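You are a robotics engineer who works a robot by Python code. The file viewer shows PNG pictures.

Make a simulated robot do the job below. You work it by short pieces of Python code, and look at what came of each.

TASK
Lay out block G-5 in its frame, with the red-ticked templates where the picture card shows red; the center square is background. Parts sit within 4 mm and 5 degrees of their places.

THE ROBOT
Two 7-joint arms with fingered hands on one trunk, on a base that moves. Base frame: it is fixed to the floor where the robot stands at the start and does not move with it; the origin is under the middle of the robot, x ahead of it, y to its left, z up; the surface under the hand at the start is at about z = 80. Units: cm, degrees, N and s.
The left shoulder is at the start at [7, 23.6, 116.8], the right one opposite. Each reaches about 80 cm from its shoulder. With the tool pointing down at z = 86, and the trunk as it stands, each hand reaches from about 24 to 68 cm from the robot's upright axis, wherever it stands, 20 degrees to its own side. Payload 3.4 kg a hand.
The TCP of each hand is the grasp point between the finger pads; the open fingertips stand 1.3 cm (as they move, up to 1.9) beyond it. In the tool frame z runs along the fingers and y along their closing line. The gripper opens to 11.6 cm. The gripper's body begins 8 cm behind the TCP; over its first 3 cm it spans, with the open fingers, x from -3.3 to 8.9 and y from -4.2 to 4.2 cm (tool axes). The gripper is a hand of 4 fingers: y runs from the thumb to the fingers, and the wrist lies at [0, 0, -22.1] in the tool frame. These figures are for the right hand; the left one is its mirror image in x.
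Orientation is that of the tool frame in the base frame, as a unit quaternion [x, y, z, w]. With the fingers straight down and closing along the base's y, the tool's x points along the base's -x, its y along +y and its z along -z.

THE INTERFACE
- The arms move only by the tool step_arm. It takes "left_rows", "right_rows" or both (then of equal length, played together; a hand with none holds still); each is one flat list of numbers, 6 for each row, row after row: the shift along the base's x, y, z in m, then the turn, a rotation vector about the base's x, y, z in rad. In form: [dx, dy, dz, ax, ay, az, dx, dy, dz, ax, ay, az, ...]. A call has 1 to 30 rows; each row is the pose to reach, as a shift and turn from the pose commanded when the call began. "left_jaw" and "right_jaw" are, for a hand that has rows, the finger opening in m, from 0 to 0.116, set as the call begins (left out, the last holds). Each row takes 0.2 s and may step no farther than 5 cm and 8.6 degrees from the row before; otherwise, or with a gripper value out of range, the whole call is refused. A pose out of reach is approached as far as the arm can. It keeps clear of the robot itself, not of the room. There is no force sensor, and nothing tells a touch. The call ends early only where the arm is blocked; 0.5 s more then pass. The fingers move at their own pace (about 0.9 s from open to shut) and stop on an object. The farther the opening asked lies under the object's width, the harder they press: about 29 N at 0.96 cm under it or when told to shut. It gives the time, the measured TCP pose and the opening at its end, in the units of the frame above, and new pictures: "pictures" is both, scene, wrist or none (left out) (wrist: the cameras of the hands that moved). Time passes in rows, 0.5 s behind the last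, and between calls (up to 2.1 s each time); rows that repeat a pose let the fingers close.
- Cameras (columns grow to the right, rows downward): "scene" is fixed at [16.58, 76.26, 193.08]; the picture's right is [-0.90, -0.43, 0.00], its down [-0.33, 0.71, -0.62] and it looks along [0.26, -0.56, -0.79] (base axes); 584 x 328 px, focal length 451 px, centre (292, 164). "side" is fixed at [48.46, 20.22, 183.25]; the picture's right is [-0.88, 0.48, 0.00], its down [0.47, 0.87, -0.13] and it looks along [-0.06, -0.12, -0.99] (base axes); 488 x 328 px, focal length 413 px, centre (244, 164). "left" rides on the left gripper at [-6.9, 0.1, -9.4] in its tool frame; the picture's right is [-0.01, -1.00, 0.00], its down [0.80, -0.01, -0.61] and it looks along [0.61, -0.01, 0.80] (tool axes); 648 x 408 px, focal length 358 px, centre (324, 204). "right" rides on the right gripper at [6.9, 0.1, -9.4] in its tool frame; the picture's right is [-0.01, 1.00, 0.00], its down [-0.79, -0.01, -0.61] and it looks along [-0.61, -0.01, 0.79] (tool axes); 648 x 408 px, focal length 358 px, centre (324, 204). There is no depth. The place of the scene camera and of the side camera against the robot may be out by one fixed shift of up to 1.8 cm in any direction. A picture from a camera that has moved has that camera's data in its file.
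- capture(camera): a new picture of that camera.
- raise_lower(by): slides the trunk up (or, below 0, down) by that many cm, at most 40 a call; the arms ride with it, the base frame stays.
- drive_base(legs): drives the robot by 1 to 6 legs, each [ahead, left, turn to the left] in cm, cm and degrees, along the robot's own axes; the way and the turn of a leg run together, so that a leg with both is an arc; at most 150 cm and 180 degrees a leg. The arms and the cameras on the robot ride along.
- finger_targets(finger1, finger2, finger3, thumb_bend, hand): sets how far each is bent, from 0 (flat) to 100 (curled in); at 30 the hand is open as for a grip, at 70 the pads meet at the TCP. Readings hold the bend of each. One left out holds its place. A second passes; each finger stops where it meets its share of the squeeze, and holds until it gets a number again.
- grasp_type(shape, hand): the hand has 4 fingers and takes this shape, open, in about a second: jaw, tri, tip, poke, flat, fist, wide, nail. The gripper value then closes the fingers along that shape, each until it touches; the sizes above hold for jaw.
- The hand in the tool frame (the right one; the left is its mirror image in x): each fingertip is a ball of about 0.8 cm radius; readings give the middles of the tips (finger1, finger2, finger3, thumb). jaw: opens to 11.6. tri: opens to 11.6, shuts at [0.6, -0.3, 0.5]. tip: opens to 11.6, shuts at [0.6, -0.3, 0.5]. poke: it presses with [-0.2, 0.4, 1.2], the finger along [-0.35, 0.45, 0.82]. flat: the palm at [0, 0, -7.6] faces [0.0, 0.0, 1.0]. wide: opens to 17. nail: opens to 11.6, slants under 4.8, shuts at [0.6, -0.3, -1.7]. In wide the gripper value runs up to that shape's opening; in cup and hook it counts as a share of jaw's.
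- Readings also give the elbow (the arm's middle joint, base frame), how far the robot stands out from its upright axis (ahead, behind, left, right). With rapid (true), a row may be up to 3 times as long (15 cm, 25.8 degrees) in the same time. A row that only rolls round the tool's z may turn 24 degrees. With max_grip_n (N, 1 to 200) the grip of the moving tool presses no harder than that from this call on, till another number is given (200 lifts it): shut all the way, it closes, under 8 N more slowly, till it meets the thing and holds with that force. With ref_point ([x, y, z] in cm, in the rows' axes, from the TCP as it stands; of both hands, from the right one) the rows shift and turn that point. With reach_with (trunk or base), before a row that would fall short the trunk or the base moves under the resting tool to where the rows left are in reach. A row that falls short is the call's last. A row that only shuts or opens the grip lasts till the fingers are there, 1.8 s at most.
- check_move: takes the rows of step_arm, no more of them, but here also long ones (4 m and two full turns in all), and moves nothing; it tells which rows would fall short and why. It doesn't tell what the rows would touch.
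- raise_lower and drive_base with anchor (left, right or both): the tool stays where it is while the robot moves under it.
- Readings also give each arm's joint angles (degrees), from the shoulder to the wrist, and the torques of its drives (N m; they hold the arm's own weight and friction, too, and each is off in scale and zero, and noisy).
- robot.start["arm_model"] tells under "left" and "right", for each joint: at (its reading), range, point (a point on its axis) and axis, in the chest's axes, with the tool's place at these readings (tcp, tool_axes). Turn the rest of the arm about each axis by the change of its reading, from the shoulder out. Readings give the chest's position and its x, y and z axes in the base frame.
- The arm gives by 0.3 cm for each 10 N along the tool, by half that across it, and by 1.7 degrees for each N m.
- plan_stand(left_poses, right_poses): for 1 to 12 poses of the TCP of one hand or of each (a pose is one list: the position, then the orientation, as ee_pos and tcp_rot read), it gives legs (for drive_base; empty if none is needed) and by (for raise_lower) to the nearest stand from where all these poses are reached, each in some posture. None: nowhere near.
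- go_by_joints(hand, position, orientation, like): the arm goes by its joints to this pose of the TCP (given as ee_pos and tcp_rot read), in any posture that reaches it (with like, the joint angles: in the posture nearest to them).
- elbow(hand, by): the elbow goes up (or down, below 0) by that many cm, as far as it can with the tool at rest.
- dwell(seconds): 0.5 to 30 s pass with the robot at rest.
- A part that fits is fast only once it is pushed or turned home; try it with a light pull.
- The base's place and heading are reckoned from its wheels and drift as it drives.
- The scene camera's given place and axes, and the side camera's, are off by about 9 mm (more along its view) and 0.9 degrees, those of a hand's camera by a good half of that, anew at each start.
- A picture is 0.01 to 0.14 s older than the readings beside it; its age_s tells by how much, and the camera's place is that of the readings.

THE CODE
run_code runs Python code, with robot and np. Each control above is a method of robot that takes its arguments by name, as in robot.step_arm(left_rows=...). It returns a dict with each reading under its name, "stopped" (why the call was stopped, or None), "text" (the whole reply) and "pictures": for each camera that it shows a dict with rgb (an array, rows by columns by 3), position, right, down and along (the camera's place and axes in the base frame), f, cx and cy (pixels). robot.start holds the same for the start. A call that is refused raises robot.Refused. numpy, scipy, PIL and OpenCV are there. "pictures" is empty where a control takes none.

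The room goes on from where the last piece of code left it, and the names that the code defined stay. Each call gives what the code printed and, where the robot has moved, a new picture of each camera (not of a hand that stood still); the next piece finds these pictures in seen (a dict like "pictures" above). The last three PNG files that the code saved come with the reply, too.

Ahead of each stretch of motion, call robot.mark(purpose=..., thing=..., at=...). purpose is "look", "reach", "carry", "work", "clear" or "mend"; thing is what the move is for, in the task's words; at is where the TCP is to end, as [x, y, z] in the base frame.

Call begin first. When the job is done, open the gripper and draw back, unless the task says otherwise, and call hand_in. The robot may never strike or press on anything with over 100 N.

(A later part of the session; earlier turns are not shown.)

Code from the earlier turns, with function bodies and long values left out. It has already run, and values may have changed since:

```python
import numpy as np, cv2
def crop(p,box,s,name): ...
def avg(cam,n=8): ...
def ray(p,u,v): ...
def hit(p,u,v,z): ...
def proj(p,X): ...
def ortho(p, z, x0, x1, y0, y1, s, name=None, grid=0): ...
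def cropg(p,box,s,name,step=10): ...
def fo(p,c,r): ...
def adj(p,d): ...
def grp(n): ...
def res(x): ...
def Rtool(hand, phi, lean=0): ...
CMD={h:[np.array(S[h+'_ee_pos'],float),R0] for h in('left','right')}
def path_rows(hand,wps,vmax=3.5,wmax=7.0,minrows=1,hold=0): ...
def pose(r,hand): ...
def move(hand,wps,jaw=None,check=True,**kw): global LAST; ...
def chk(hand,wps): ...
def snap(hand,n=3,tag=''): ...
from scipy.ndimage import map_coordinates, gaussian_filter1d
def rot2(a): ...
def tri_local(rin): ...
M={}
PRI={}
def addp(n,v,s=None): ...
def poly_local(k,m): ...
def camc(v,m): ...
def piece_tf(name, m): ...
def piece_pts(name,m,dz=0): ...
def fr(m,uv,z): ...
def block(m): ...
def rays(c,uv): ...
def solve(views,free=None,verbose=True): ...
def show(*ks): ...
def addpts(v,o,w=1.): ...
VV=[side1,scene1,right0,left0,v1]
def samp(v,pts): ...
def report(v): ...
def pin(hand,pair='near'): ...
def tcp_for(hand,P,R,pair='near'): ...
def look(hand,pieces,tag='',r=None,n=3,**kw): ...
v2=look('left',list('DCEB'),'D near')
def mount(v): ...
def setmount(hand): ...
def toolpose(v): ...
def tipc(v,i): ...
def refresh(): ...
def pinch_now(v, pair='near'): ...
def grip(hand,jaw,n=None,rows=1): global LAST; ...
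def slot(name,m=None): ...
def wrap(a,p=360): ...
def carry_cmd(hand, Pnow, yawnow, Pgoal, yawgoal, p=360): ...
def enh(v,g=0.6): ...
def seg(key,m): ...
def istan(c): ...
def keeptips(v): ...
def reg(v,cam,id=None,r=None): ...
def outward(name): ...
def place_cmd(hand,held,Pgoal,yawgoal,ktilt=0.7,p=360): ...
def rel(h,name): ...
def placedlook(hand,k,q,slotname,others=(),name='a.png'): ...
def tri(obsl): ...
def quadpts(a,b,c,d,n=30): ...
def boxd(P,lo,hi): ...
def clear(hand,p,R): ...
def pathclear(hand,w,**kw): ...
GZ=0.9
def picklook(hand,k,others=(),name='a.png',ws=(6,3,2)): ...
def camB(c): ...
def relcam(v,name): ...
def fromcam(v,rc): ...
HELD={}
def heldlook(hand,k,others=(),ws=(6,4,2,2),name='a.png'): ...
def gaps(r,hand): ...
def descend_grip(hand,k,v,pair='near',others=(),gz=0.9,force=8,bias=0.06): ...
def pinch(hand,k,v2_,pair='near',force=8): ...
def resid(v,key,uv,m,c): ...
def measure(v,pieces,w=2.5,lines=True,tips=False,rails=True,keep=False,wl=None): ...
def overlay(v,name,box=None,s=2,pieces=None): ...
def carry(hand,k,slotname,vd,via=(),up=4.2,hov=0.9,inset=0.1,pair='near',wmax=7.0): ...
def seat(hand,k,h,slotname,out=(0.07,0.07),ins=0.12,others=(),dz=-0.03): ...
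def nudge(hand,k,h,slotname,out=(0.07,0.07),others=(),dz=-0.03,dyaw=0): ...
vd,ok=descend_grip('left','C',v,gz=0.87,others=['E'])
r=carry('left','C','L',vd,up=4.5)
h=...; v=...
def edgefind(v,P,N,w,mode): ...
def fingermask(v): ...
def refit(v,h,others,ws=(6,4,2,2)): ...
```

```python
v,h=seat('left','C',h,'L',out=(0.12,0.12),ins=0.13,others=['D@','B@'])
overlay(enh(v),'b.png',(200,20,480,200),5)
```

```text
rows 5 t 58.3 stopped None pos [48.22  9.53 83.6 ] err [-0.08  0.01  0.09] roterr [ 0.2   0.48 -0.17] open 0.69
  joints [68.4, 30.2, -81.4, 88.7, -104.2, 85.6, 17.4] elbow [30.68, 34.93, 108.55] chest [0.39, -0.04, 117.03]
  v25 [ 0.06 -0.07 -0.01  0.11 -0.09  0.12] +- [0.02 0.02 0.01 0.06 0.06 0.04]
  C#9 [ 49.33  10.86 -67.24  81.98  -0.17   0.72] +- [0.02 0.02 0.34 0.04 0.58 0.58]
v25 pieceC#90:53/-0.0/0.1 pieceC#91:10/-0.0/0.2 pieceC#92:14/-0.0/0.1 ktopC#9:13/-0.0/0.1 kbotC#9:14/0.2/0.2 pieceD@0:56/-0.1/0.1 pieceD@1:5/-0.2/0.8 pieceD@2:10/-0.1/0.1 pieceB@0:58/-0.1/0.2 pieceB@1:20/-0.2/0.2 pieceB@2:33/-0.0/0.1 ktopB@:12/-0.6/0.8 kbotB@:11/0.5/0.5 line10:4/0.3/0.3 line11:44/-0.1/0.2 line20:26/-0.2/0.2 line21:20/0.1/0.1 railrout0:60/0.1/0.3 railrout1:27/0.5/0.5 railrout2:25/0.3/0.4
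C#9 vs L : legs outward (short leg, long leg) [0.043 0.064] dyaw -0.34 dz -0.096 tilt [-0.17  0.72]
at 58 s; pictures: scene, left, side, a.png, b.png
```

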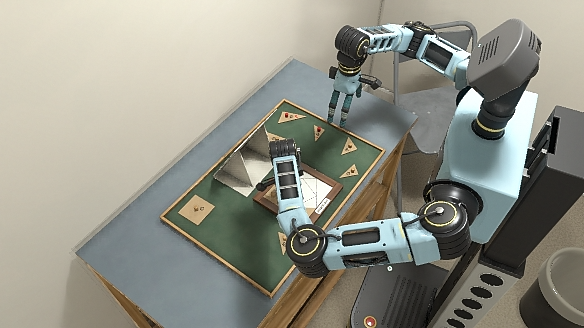

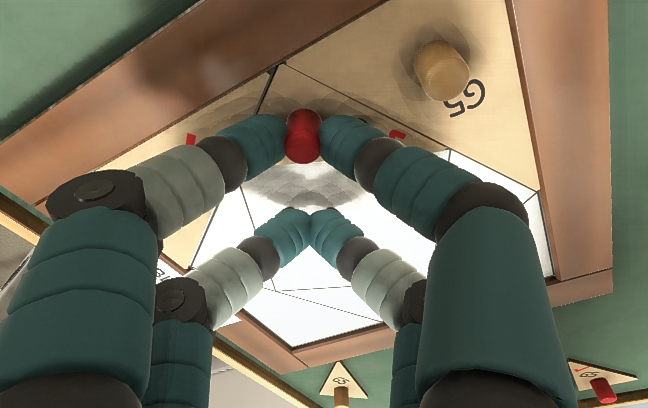

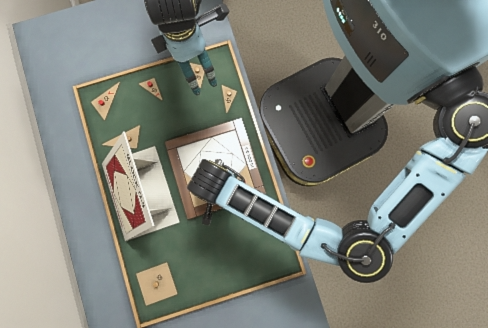

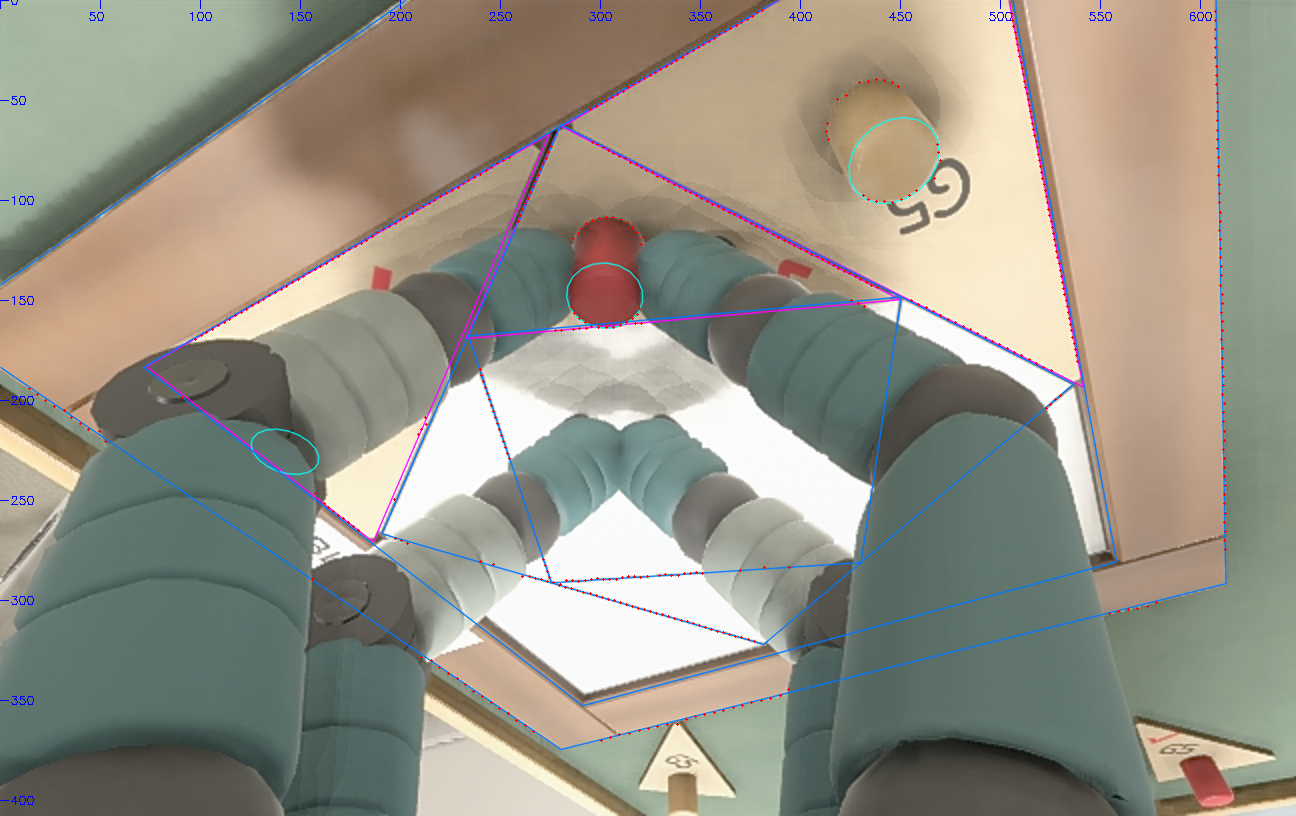

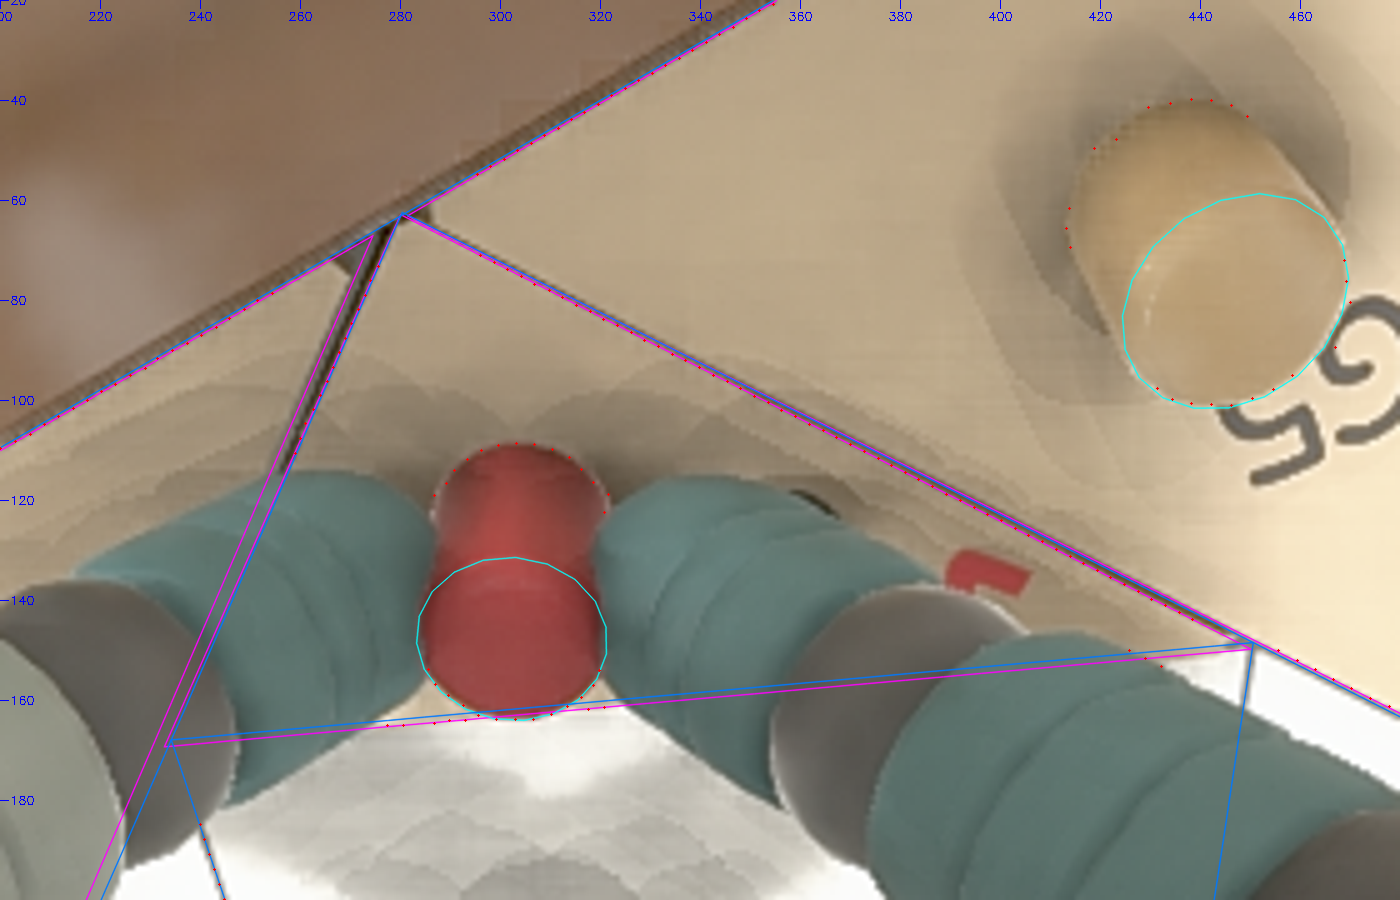

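```python
robot.mark(purpose="clear",thing="small red-ticked G5 template in the left triangle",at=[float(a) for a in CMD['left'][0]+[0,0,3]])
r=grip('left',2.2,rows=3)
v=placedlook('left','C',M[h],'L',['D@','B@'],name='b.png')
g=gaps(r,'left'); print(g)
if g[0]>1.7:
    Rg=Rtool('left',25,20); tg=tcp_for('left',[*M['E'][:2],M['zp'][0]+GZ],Rg); t0,R_=CMD['left']
    w=[(t0+[0,0,2.8],R_,2.0),(tg+[0,0,4],Rg,3.5),(tg+[0,0,3],Rg,2)]
    print(pathclear('left',w).min(),chk('left',w+[(tg,Rg)]))
    robot.mark(purpose="reach",thing="small plain G5 template (left)",at=[float(a) for a in tg+[0,0,3]])
    r=move('left',w); print(r['left_fingertips'])
    vE=picklook('left','E',['D@','B@','C@'])
```

```text
t 59.7 None open 2.18 [62.0, 62.0, 63.0, 63.0] [[-1.87, 1.98, 0.53], [1.84, 1.91, 0.39], [1.89, -1.91, 0.46], [-1.83, -1.93, 0.54]] [48.25, 9.54, 83.77]
C@ vs L : legs outward (short leg, long leg) [0.055 0.124] dyaw -0.1 
v26 pieceC@0:43/-0.1/0.2 pieceC@1:26/-0.1/0.3 pieceC@2:16/-0.0/0.1 ktopC@:14/-1.0/1.0 kbotC@:13/0.8/0.8 pieceD@0:57/-0.3/0.3 pieceD@1:33/-0.6/0.8 pieceD@2:11/-0.1/0.1 ktopD@:5/0.1/0.6 pieceB@0:59/-0.1/0.2 pieceB@1:59/-0.8/0.8 pieceB@2:33/-0.0/0.1 ktopB@:11/-0.0/0.7 kbotB@:11/0.1/0.3 line10:6/0.0/0.1 line11:49/-0.1/0.2 line20:33/-0.0/0.2 line21:23/0.1/0.1 line23:10/-0.1/0.1 railrout0:59/0.2/0.3 railrout1:29/0.4/0.4 railrout2:22/0.2/0.3
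(np.float64(2.31), np.float64(2.22))
7.4 every row is in reach
left fingertips at the last pose, as now bent (base frame): [[43.1, 23.1, 81.9], [39.9, 21.6, 83.2], [41.5, 18.2, 83.2], [44.6, 19.6, 81.9]]
rows 8 t 61.8 stopped None pos [42.45 20.59 86.02] err [-0.13 -0.16  0.13] roterr [-0.22  0.13 -0.09] open 2.11
  joints [66.0, 49.9, -76.3, 95.0, -86.9, 93.6, -21.5] elbow [25.39, 42.86, 109.63] chest [0.39, 0.01, 117.03]
[[-1.97, 2.04, 0.54], [1.84, 1.91, 0.39], [1.89, -1.92, 0.58], [-1.83, -1.93, 0.54]]
  E [44.04 21.43 93.23] +- [0.   0.01 0.09]
  v27 [ 0.01  0.14 -0.03  0.02  0.02  0.01] +- [0.02 0.02 0.02 0.08 0.08 0.05]
moved [ 0.   -0.    0.06] pinch [43.87 21.3  84.96]
v27 pieceE0:43/-0.2/0.2 pieceE1:56/-0.1/0.1 pieceE2:31/-0.1/0.1 ktopE:14/-0.1/0.2 kbotE:12/0.4/0.4 pieceD@0:52/-0.6/0.6 pieceD@1:49/-0.3/0.3 kbotD@:9/-0.9/0.9 pieceC@1:22/-0.5/0.5 pieceC@2:36/-0.2/0.2 kbotC@:8/0.1/0.1 line11:25/-0.0/0.2 line20:24/0.0/0.2 line21:23/0.0/0.1 railrout1:24/0.6/0.6 railrout2:11/0.7/0.8
at 62 s; pictures: scene, left, side, b.png, a.png
```

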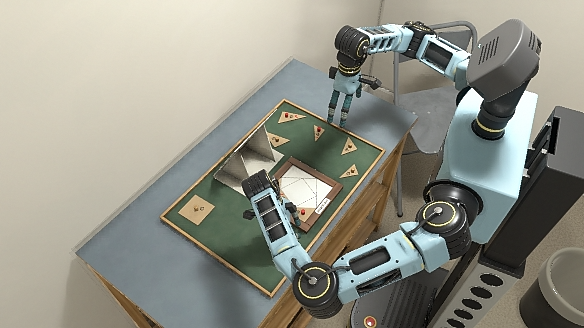

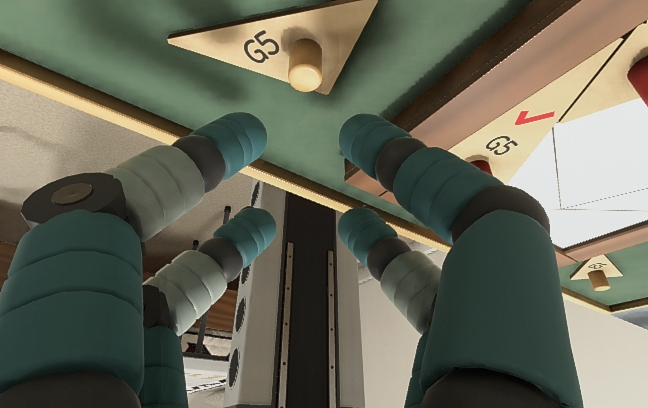

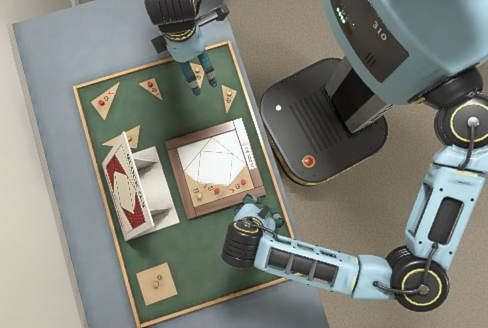

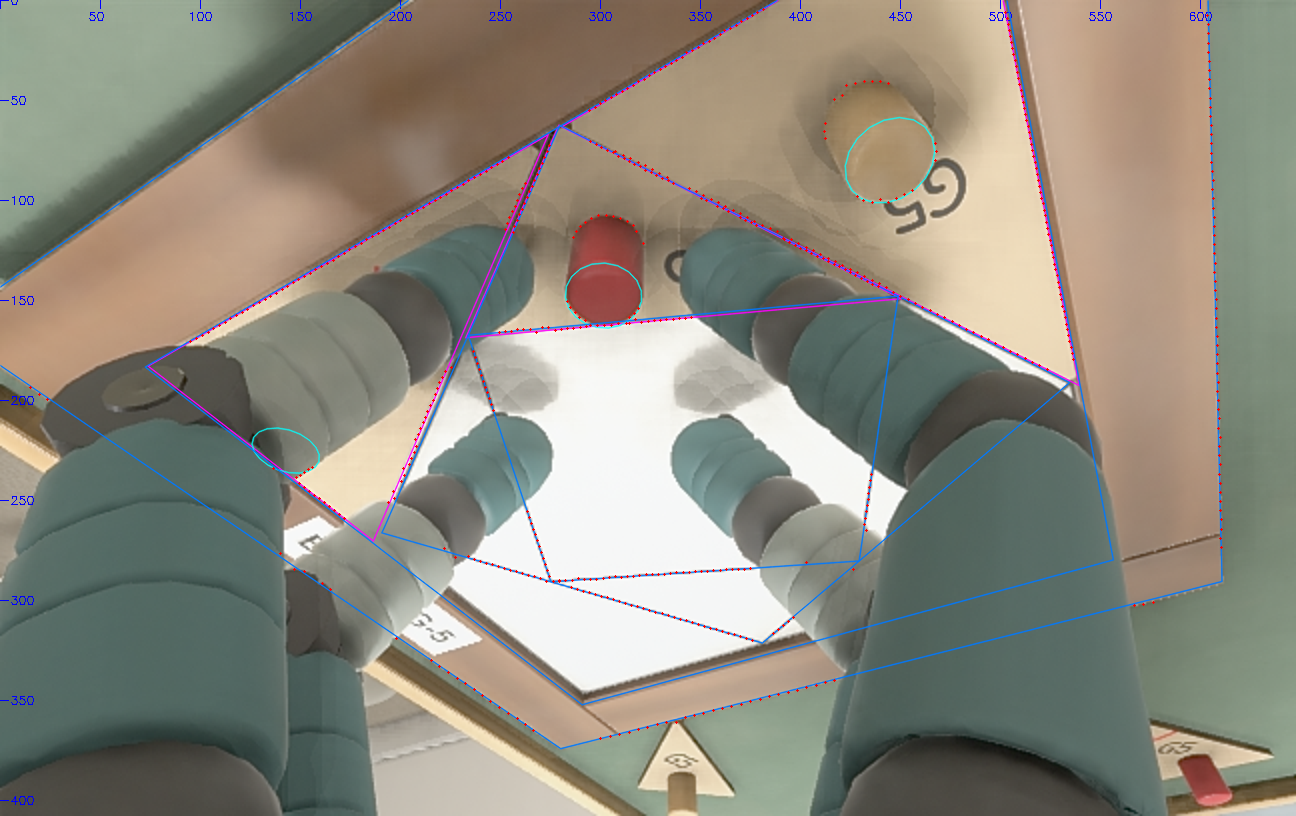

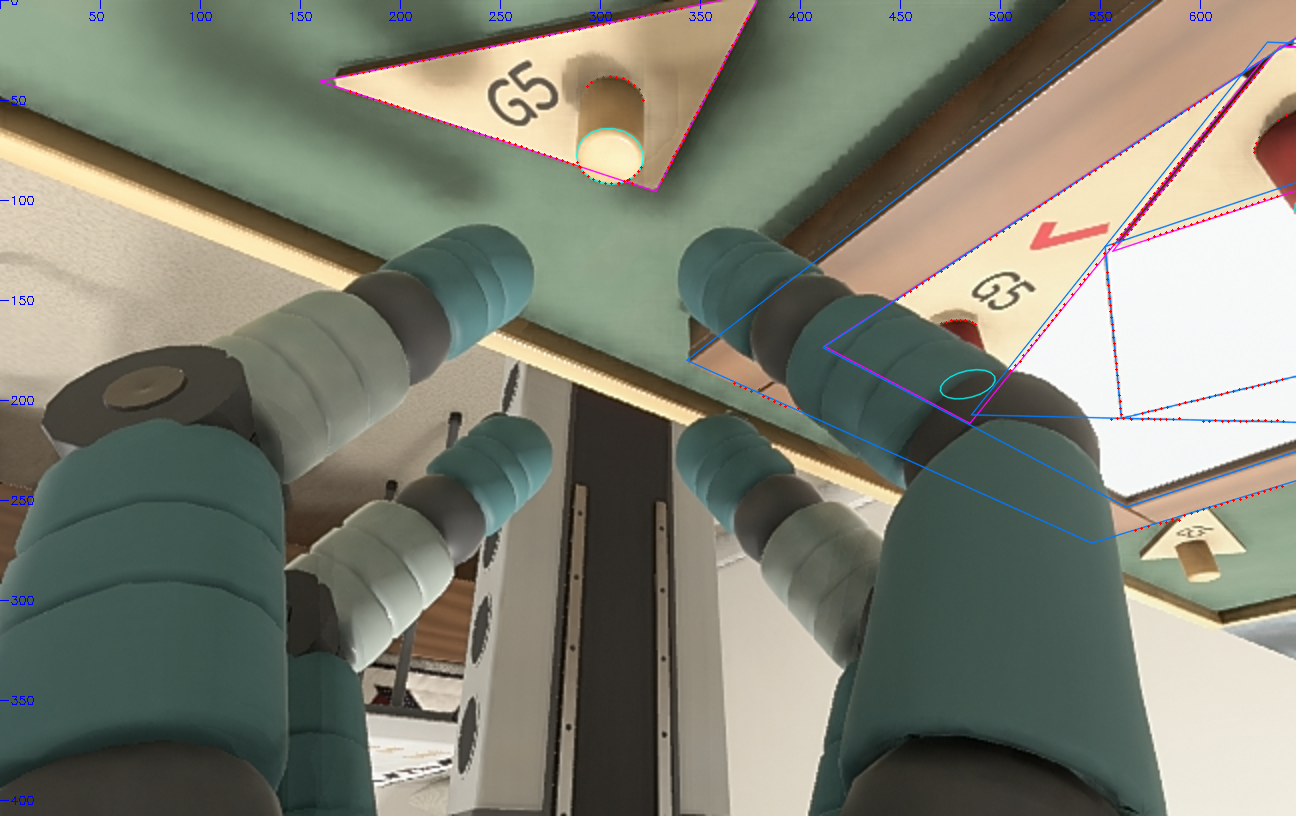

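```python
import time; tt=time.time()
solve(VV); print(time.time()-tt)
show('left','right','zp','zpaper','th','rail','rin','rout','big','small','sq','kh','kr','frame','F','G','H','J','A')
for n_,s_ in(('D@','BL'),('B@','TL'),('C@','L')): rel(n_,s_)
Rg=Rtool('right',230,20); tg=tcp_for('right',[*M['G'][:2],M['zp'][0]+GZ],Rg)
w=[(tg+[-3,0,8],Rg,3.5),(tg+[0,0,3.5],Rg,2.5)]
print(pathclear('right',w).min(),chk('right',w+[(tg,Rg)]))
```

```text
17.865403175354004
  left [ 0.62  0.02 -0.14  0.23  0.17  0.06] +- [0.02 0.03 0.03 0.04 0.07 0.06]
  right [-0.26  0.09  1.    0.09 -0.05  0.04] +- [0.06 0.06 0.07 0.18 0.18 0.15]
  zp [80.86] +- [0.04]
  zpaper [81.76] +- [0.04]
  th [0.29] +- [0.01]
  rail [0.37] +- [0.01]
  rin [7.71] +- [0.01]
  rout [10.02] +- [0.01]
  big [2.1] +- [0.]
  small [1.51] +- [0.]
  sq [3.94] +- [0.02]
  kh [1.43] +- [0.01]
  kr [0.58] +- [0.]
  frame [ 47.14   5.57 -10.56] +- [0.03 0.02 0.09]
  F [ 62.72 -11.07 -33.66] +- [0.06 0.05 0.33]
  G [  64.76  -22.65 -170.46] +- [0.07 0.06 0.36]
  H [ 51.8  -21.26  83.06] +- [0.06 0.05 0.39]
  J [35.15 -9.65 38.13] +- [0.05 0.05 0.19]
  A [72.41 23.73 -8.17] +- [0.05 0.05 0.22]
D@ vs BL : legs outward (short leg, long leg) [0.09  0.069] dyaw 0.08 
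B@ vs TL : legs outward (short leg, long leg) [0.084 0.076] dyaw 0.09 
C@ vs L : legs outward (short leg, long leg) [0.058 0.139] dyaw -0.22 
8.3 every row is in reach
right fingertips at the last pose, as now bent (base frame): [[59.4, -18.5, 81.7], [61.7, -15.7, 83.0], [71.9, -24.2, 83.0], [69.6, -27.0, 81.7]]
at 62 s; pictures: scene, side
```

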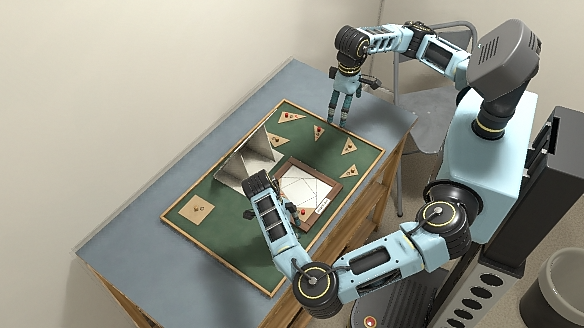

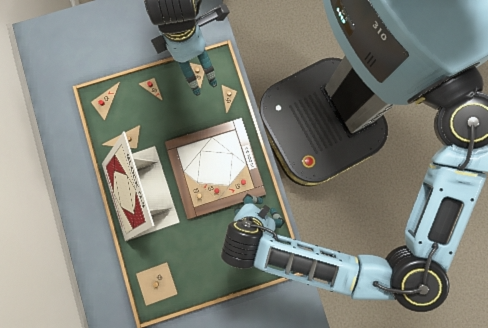

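```python
robot.mark(purpose="reach",thing="large red-ticked G5 template (right)",at=[float(a) for a in tg])
LAST=robot.grasp_type(shape="tip",hand="right")
w=[(tg+[-3,0,8],Rg,3.8),(tg+[0,0,3.0],Rg,2.5)]
r=move('right',w,jaw=2.4); print(r['right_fingertips'])
v=picklook('right','G',['F'],ws=(8,5,3,2))
```

```text
rows 12 t 65.7 stopped None pos [ 65.62 -21.57  85.77] err [-0.18 -0.16 -0.11] roterr [-0.17  0.23  0.07] open 2.22
  joints [70.8, 29.6, -71.0, 51.1, -98.1, 69.5, 57.1] elbow [30.95, -34.55, 109.59] chest [0.27, 0.0, 116.92]
[[1.91, 2.0, 0.5], [-1.88, 1.95, 0.53], [-1.91, -2.06, 0.49], [1.88, -2.03, 0.49]]
  G [  64.76  -22.64 -170.52] +- [0.02 0.02 0.2 ]
  v28 [-0.02 -0.13  0.07  0.07  0.05  0.03] +- [0.03 0.03 0.03 0.1  0.1  0.1 ]
moved [ 0.    0.01 -0.06] pinch [ 64.6  -22.77  84.59]
v28 pieceG0:16/0.0/0.0 pieceG1:41/0.1/0.1 pieceG2:40/0.1/0.1 ktopG:14/-0.3/0.3 kbotG:14/0.2/0.2 pieceF0:19/0.0/0.2 pieceF1:35/0.1/0.2 pieceF2:13/-0.0/0.1
at 66 s; pictures: scene, right, side, a.png
```

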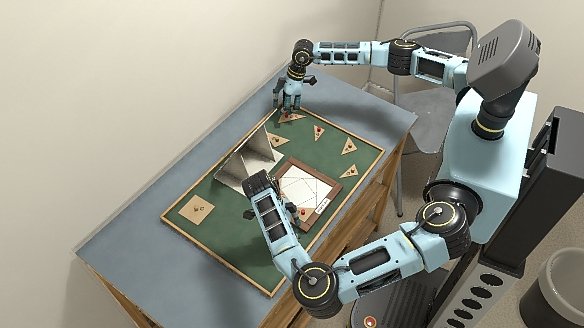

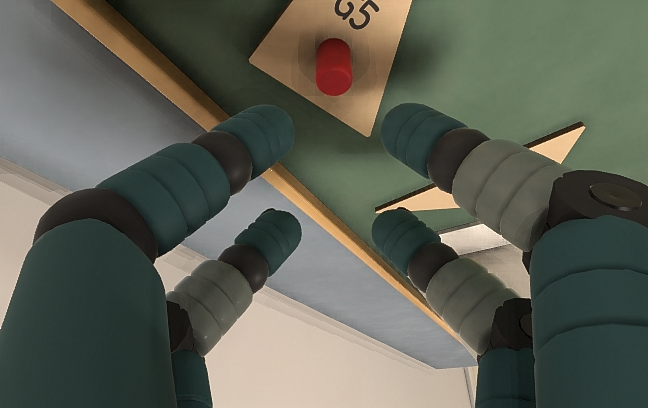

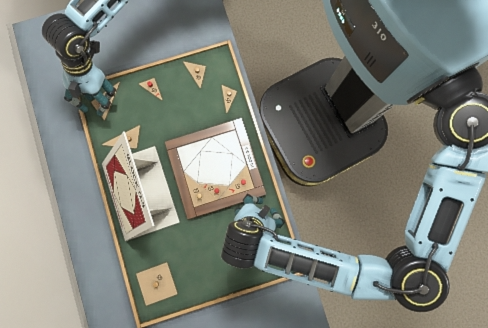

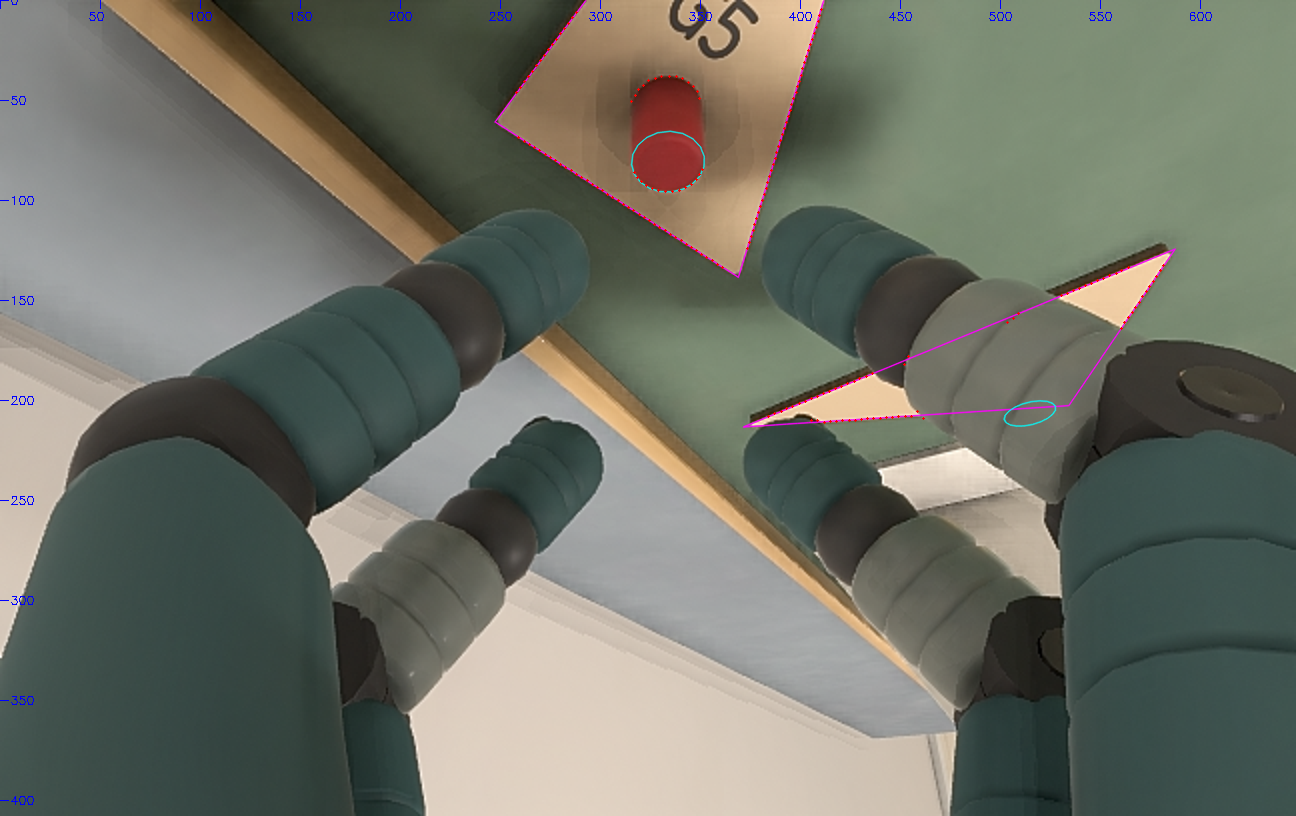

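```python
for u,op in((v,2.4),(vE,2.2),(v2,2.6)):
    u['open']=op; c=camc({k:u[k] for k in u if k!='id'},M)
    for i in(0,3,1,2):
        ce=tipc(u,i); q=proj(c,ce); rad=0.8*c['f']/((ce-c['position'])@c['along']); print(u['cam'],i,'centre',np.round(q,1),'top',round(q[1]-rad*1.02,1),'inner',np.round([q[0]-rad,q[0]+rad],1))
cropg(v,(230,90,450,270),5,'a.png',10)
```

```text
right 0 centre [409.3 128.7] top 99.3 inner [380.5 438.1]
right 3 centre [265.3 130.1] top 100.8 inner [236.6 294. ]
right 1 centre [394.5 231.3] top 207.4 inner [371.1 417.9]
right 2 centre [277.6 232.1] top 208.3 inner [254.3 300.9]
left 0 centre [243.4 137.4] top 111.1 inner [217.6 269.2]
left 3 centre [366.  138.4] top 112.1 inner [340.2 391.7]
left 1 centre [256.2 229.8] top 208.0 inner [234.8 277.6]
left 2 centre [357.8 230.4] top 208.6 inner [336.4 379.1]
left 0 centre [236.9 137.4] top 111.0 inner [211.1 262.8]
left 3 centre [372.4 138.4] top 112.2 inner [346.6 398.1]
left 1 centre [250.9 229.8] top 208.0 inner [229.5 272.3]
left 2 centre [363.1 230.4] top 208.7 inner [341.8 384.4]
at 66 s; pictures: a.png
```

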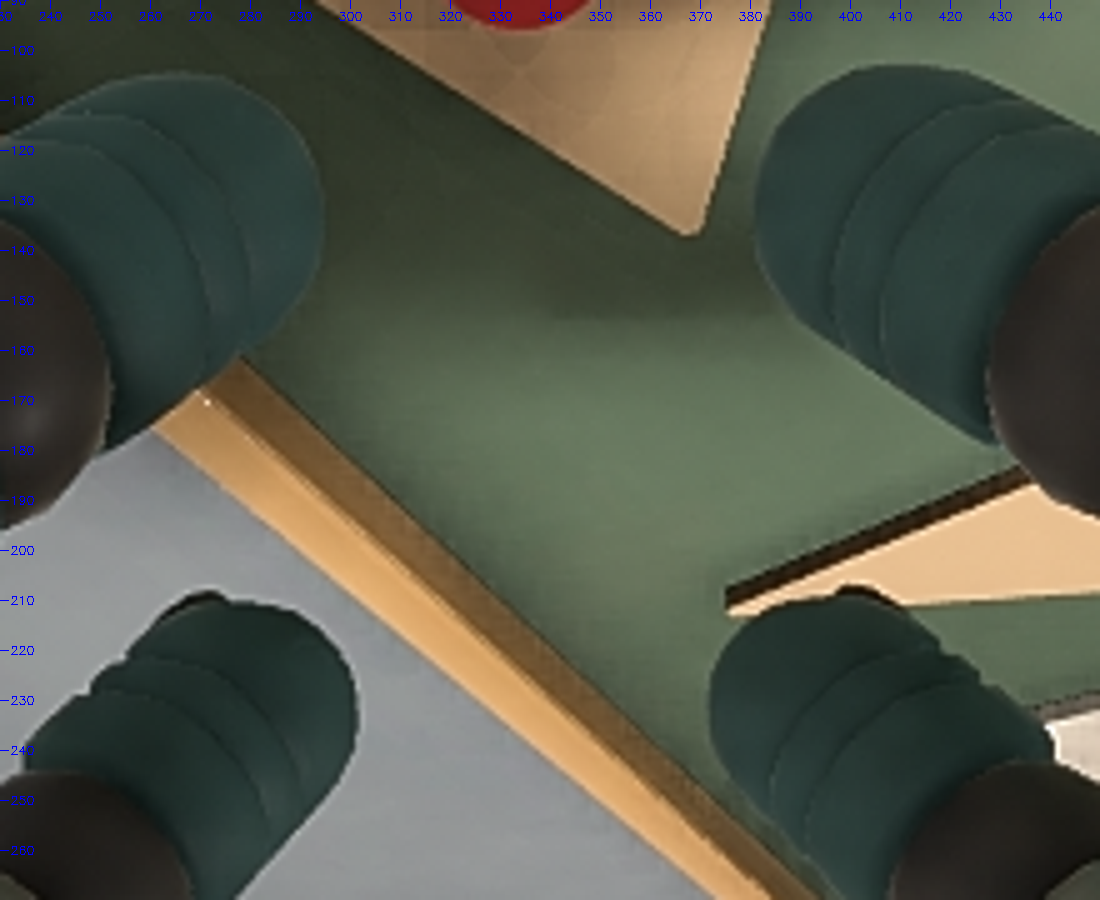

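```python
vd,ok=descend_grip('right','G',v,gz=0.87,others=['F'],bias=0.1); print(ok)
```

```text
rows 4 t 67.0 stopped None pos [ 65.68 -21.47  83.06] err [-0.22 -0.11  0.12] roterr [-0.21  0.08 -0.06] open 2.23
  joints [68.7, 27.2, -71.4, 46.7, -98.3, 66.3, 54.8] elbow [30.96, -33.6, 108.55] chest [0.25, 0.04, 117.05]
pinch error [0.03 0.05 0.03] edge pts 107
  v29 [-0.07 -0.14  0.18 -0.    0.02 -0.01] +- [0.02 0.02 0.02 0.1  0.11 0.1 ]
t 68.3 None open 0.69 [62.0, 71.0, 71.0, 67.0] [[1.91, 2.0, 0.5], [-1.86, 0.62, 0.39], [-1.97, -0.5, 0.37], [1.74, -1.1, 0.38]] [65.88, -21.41, 83.02]
gaps near, far (np.float64(1.5), np.float64(-0.48))
False
at 68 s; pictures: scene, right, side, a.png
```

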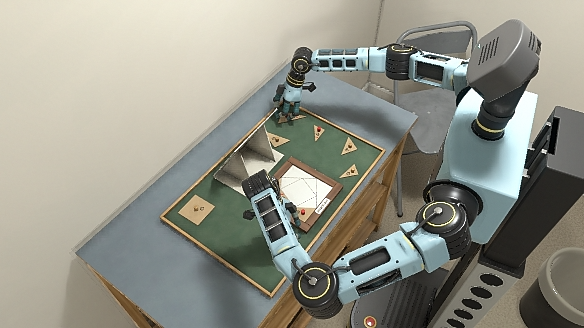

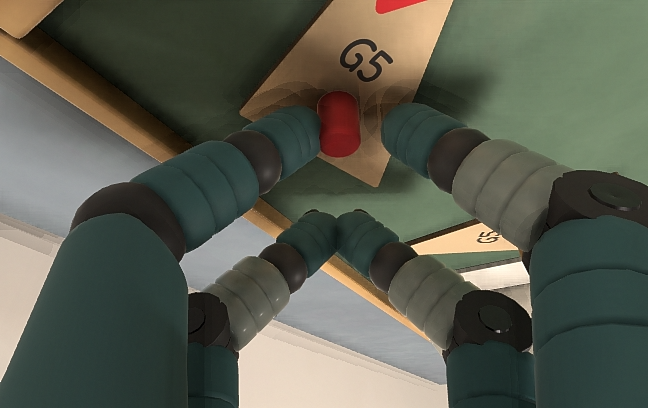

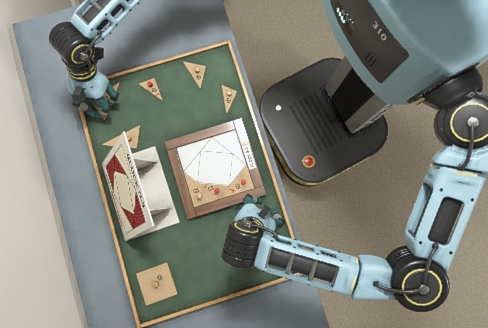

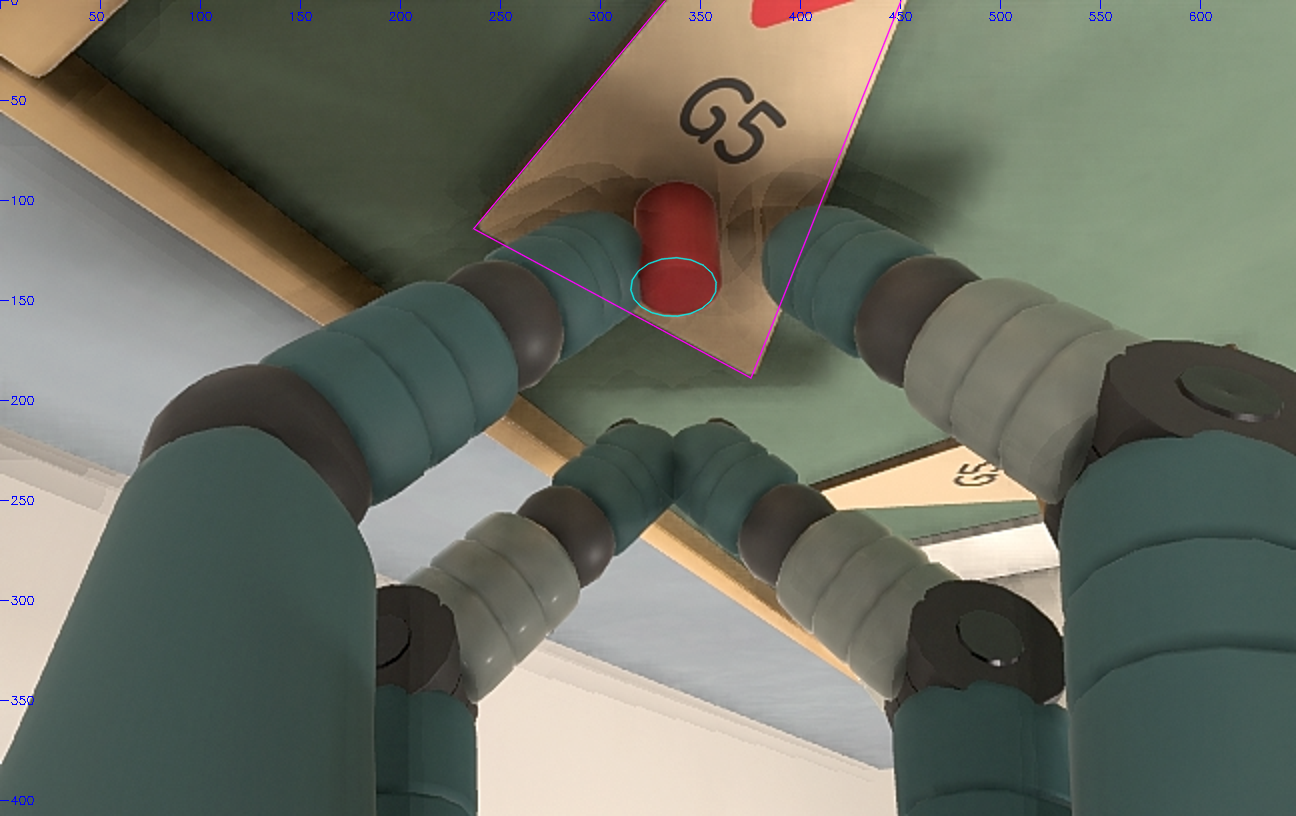

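```python
robot.mark(purpose="mend",thing="pinch on the large red-ticked G5 template",at=[float(a) for a in CMD['right'][0]+[0,0,0.18]])
r=move('right',[(CMD['right'][0]+[0,0,0.18],CMD['right'][1],0.3)],jaw=0,hold=4,max_grip_n=8)
print(gaps(r,'right'),r['right_fingertips'],r['right_bend'])
addp('Gb',M['G'],[1,1,10])
u=look('right',[],'G',n=3); VV.append(u); refresh()
for w_ in(6,3,2):
    measure(u,['Gb','F'],w=w_); solve([u],free=[u['id'],'Gb'])
show('Gb',u['id']); print(pinch_now(u)); overlay(enh(u,.8),'a.png')
```

```text
rows 5 t 70.3 stopped None pos [ 65.65 -21.35  83.03] err [-0.25  0.01 -0.09] roterr [-0.24  0.2  -0.15] open 0.59
  joints [68.6, 27.7, -71.4, 47.7, -98.3, 66.6, 55.2] elbow [31.14, -34.11, 108.83] chest [0.31, 0.05, 117.03]
(np.float64(1.45), np.float64(-0.48)) [[1.95, 2.0, 0.57], [-1.86, 0.62, 0.39], [-1.97, -0.5, 0.37], [1.9, -1.05, 0.5]] [61.0, 71.0, 71.0, 68.0]
  Gb [  64.49  -22.57 -171.24] +- [0.06 0.04 0.2 ]
  v31 [ 0.05 -0.13  0.17  0.03  0.04  0.02] +- [0.05 0.04 0.05 0.11 0.13 0.13]
[ 64.57449049 -22.593112    81.78475406]
at 70 s; pictures: scene, side, a.png
```

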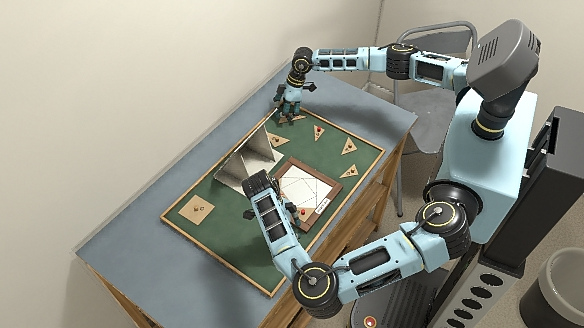

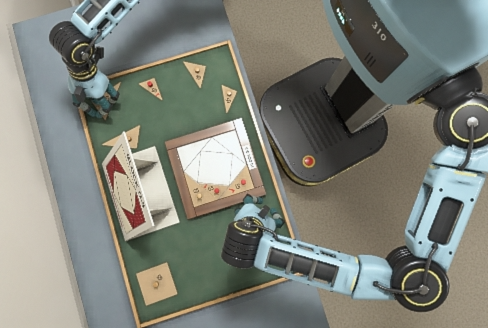

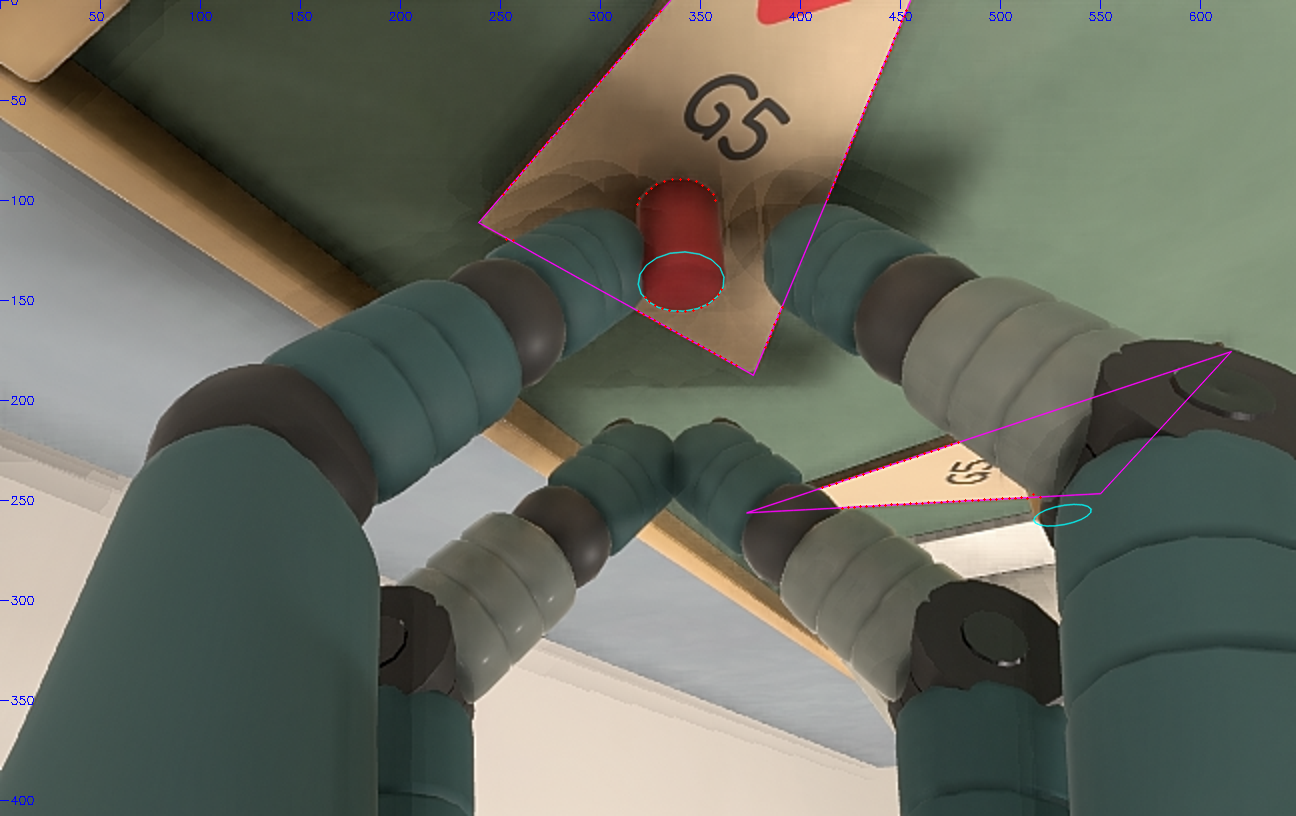

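```python
r=move('right',[(CMD['right'][0]+[0,0,0.17],CMD['right'][1],0.3)],jaw=2.4,hold=3)
print(gaps(r,'right'),r['right_fingertips'],r['right_bend'],r['right_joint torques'])
addp('Gc',M['Gb'],[1,1,10])
u=look('right',[],'G',n=3); VV.append(u); refresh()
for w_ in(6,3,2):
    measure(u,['Gc','F'],w=w_); solve([u],free=[u['id'],'Gc'])
show('Gc',u['id']); print(pinch_now(u)); overlay(enh(u,.8),'a.png')
```

```text
rows 4 t 71.5 stopped None pos [ 65.59 -21.31  83.16] err [-0.31  0.05 -0.13] roterr [-0.24  0.2  -0.15] open 2.26
  joints [68.8, 27.7, -71.4, 47.9, -98.3, 66.8, 55.4] elbow [30.99, -33.69, 108.7] chest [0.31, 0.05, 117.03]
(np.float64(2.44), np.float64(2.45)) [[1.88, 2.11, 0.45], [-1.77, 2.02, 0.57], [-1.93, -2.03, 0.46], [1.91, -1.93, 0.54]] [61.0, 62.0, 62.0, 62.0] [13.8, 0.86, 3.55, 1.78, 0.25, -0.23, 0.03]
  Gc [  64.35  -22.6  -170.22] +- [0.18 0.99 0.47]
  v32 [ 0.   -0.11  0.02  0.14 -0.01 -0.06] +- [0.05 0.04 0.08 0.12 0.13 0.14]
[ 64.61149083 -22.62165022  82.04935501]
at 72 s; pictures: scene, right, side, a.png
```

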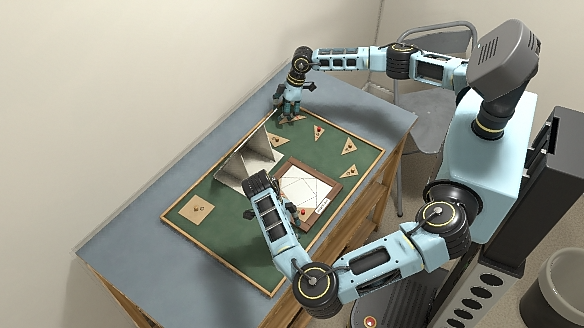

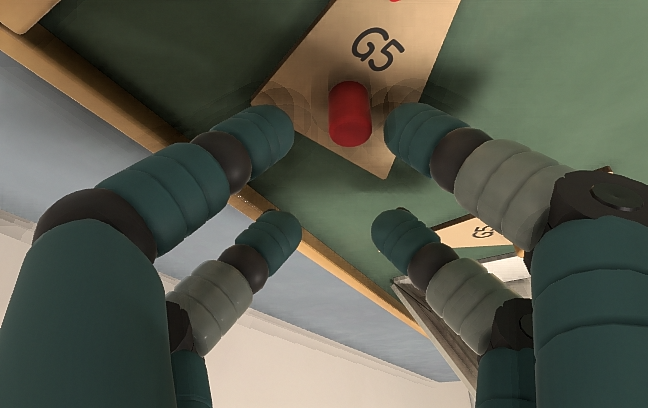

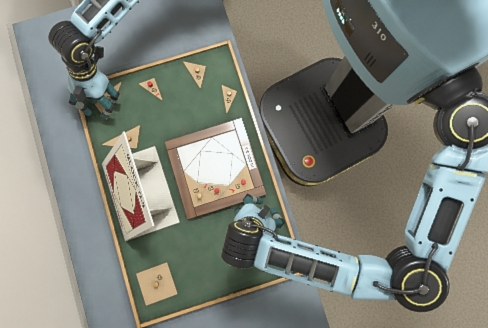

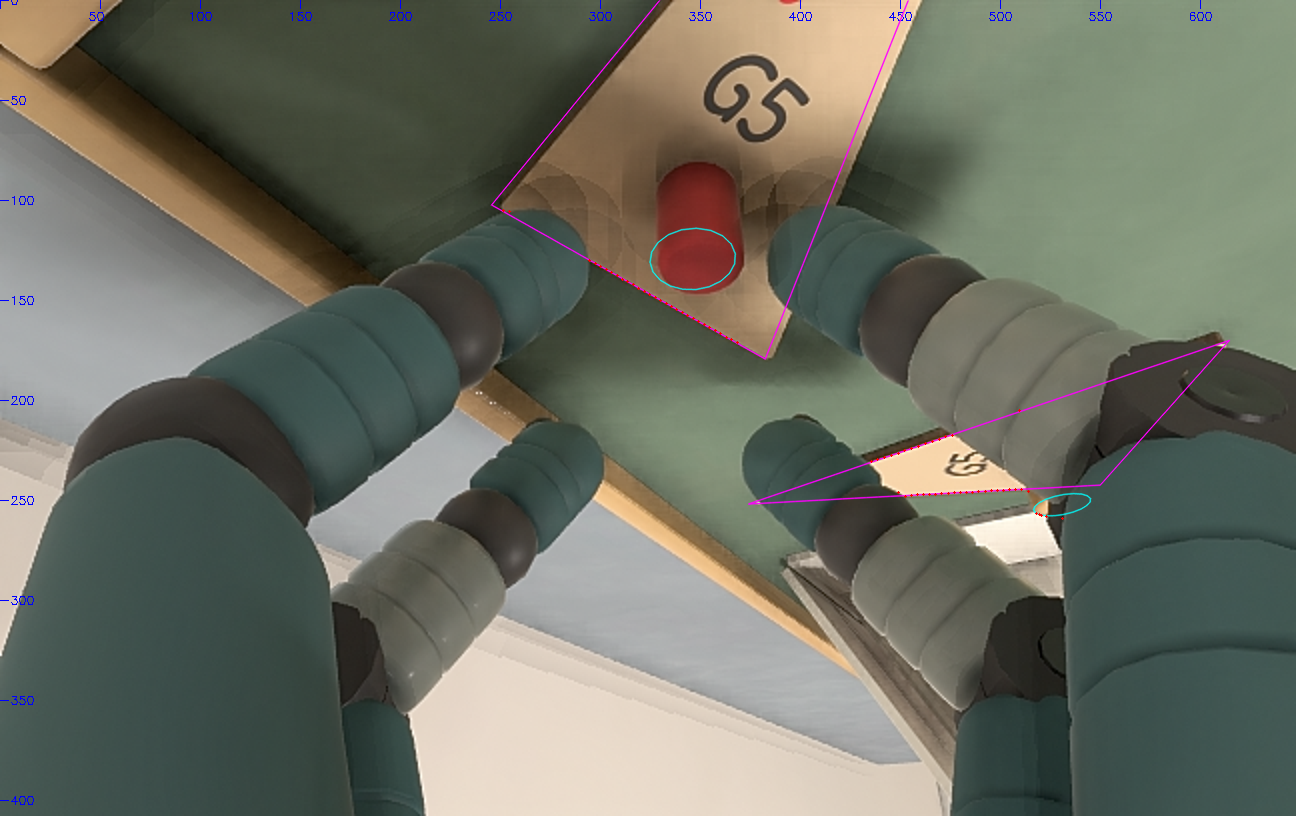

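```python
M['Gc']=M['Gc']+[-0.05,0.15,0]
for w_ in(8,5,3,2):
    measure(u,['Gc','F'],w=w_); solve([u],free=[u['id'],'Gc'])
show('Gc',u['id']); report(u); Pn=pinch_now(u); d=Pn-np.r_[M['Gc'][:2],M['zp']]
print('pinch-knob: toward camera, sideways, height',np.round(np.r_[rot2(-230)@d[:2],d[2]],2)); overlay(enh(u,.8),'a.png')
for uu,k in((vd,'G'),):
    d=pinch_now(uu)-np.r_[M[k][:2],M['zp']]; print(np.round(np.r_[rot2(-230)@d[:2],d[2]],2))
for uu in VV:
    if uu['tag'] in('D down','B','Bb','C') if 'tag' in uu else False: print(uu['tag'],np.round(pinch_now(uu)[2]-M['zp'][0],2))
```

```text
Gc [  64.3   -22.43 -170.39] +- [0.06 0.03 0.22]
  v32 [ 0.03 -0.14  0.12  0.06  0.02 -0.  ] +- [0.05 0.04 0.05 0.11 0.14 0.13]
v32 pieceGc0:37/0.1/0.1 pieceGc1:40/0.1/0.2 pieceGc2:31/0.0/0.1 ktopGc:14/-0.2/0.3 kbotGc:13/-0.4/0.4 pieceF0:21/0.0/0.1 pieceF1:14/0.0/0.1
pinch-knob: toward camera, sideways, height [-0.13  0.33  1.12]
[ 0.03 -0.05  0.85]
D down 0.99
B 4.07
B 1.0
Bb 3.99
Bb 1.0
C 4.05
C 0.94
at 72 s; pictures: a.png
```

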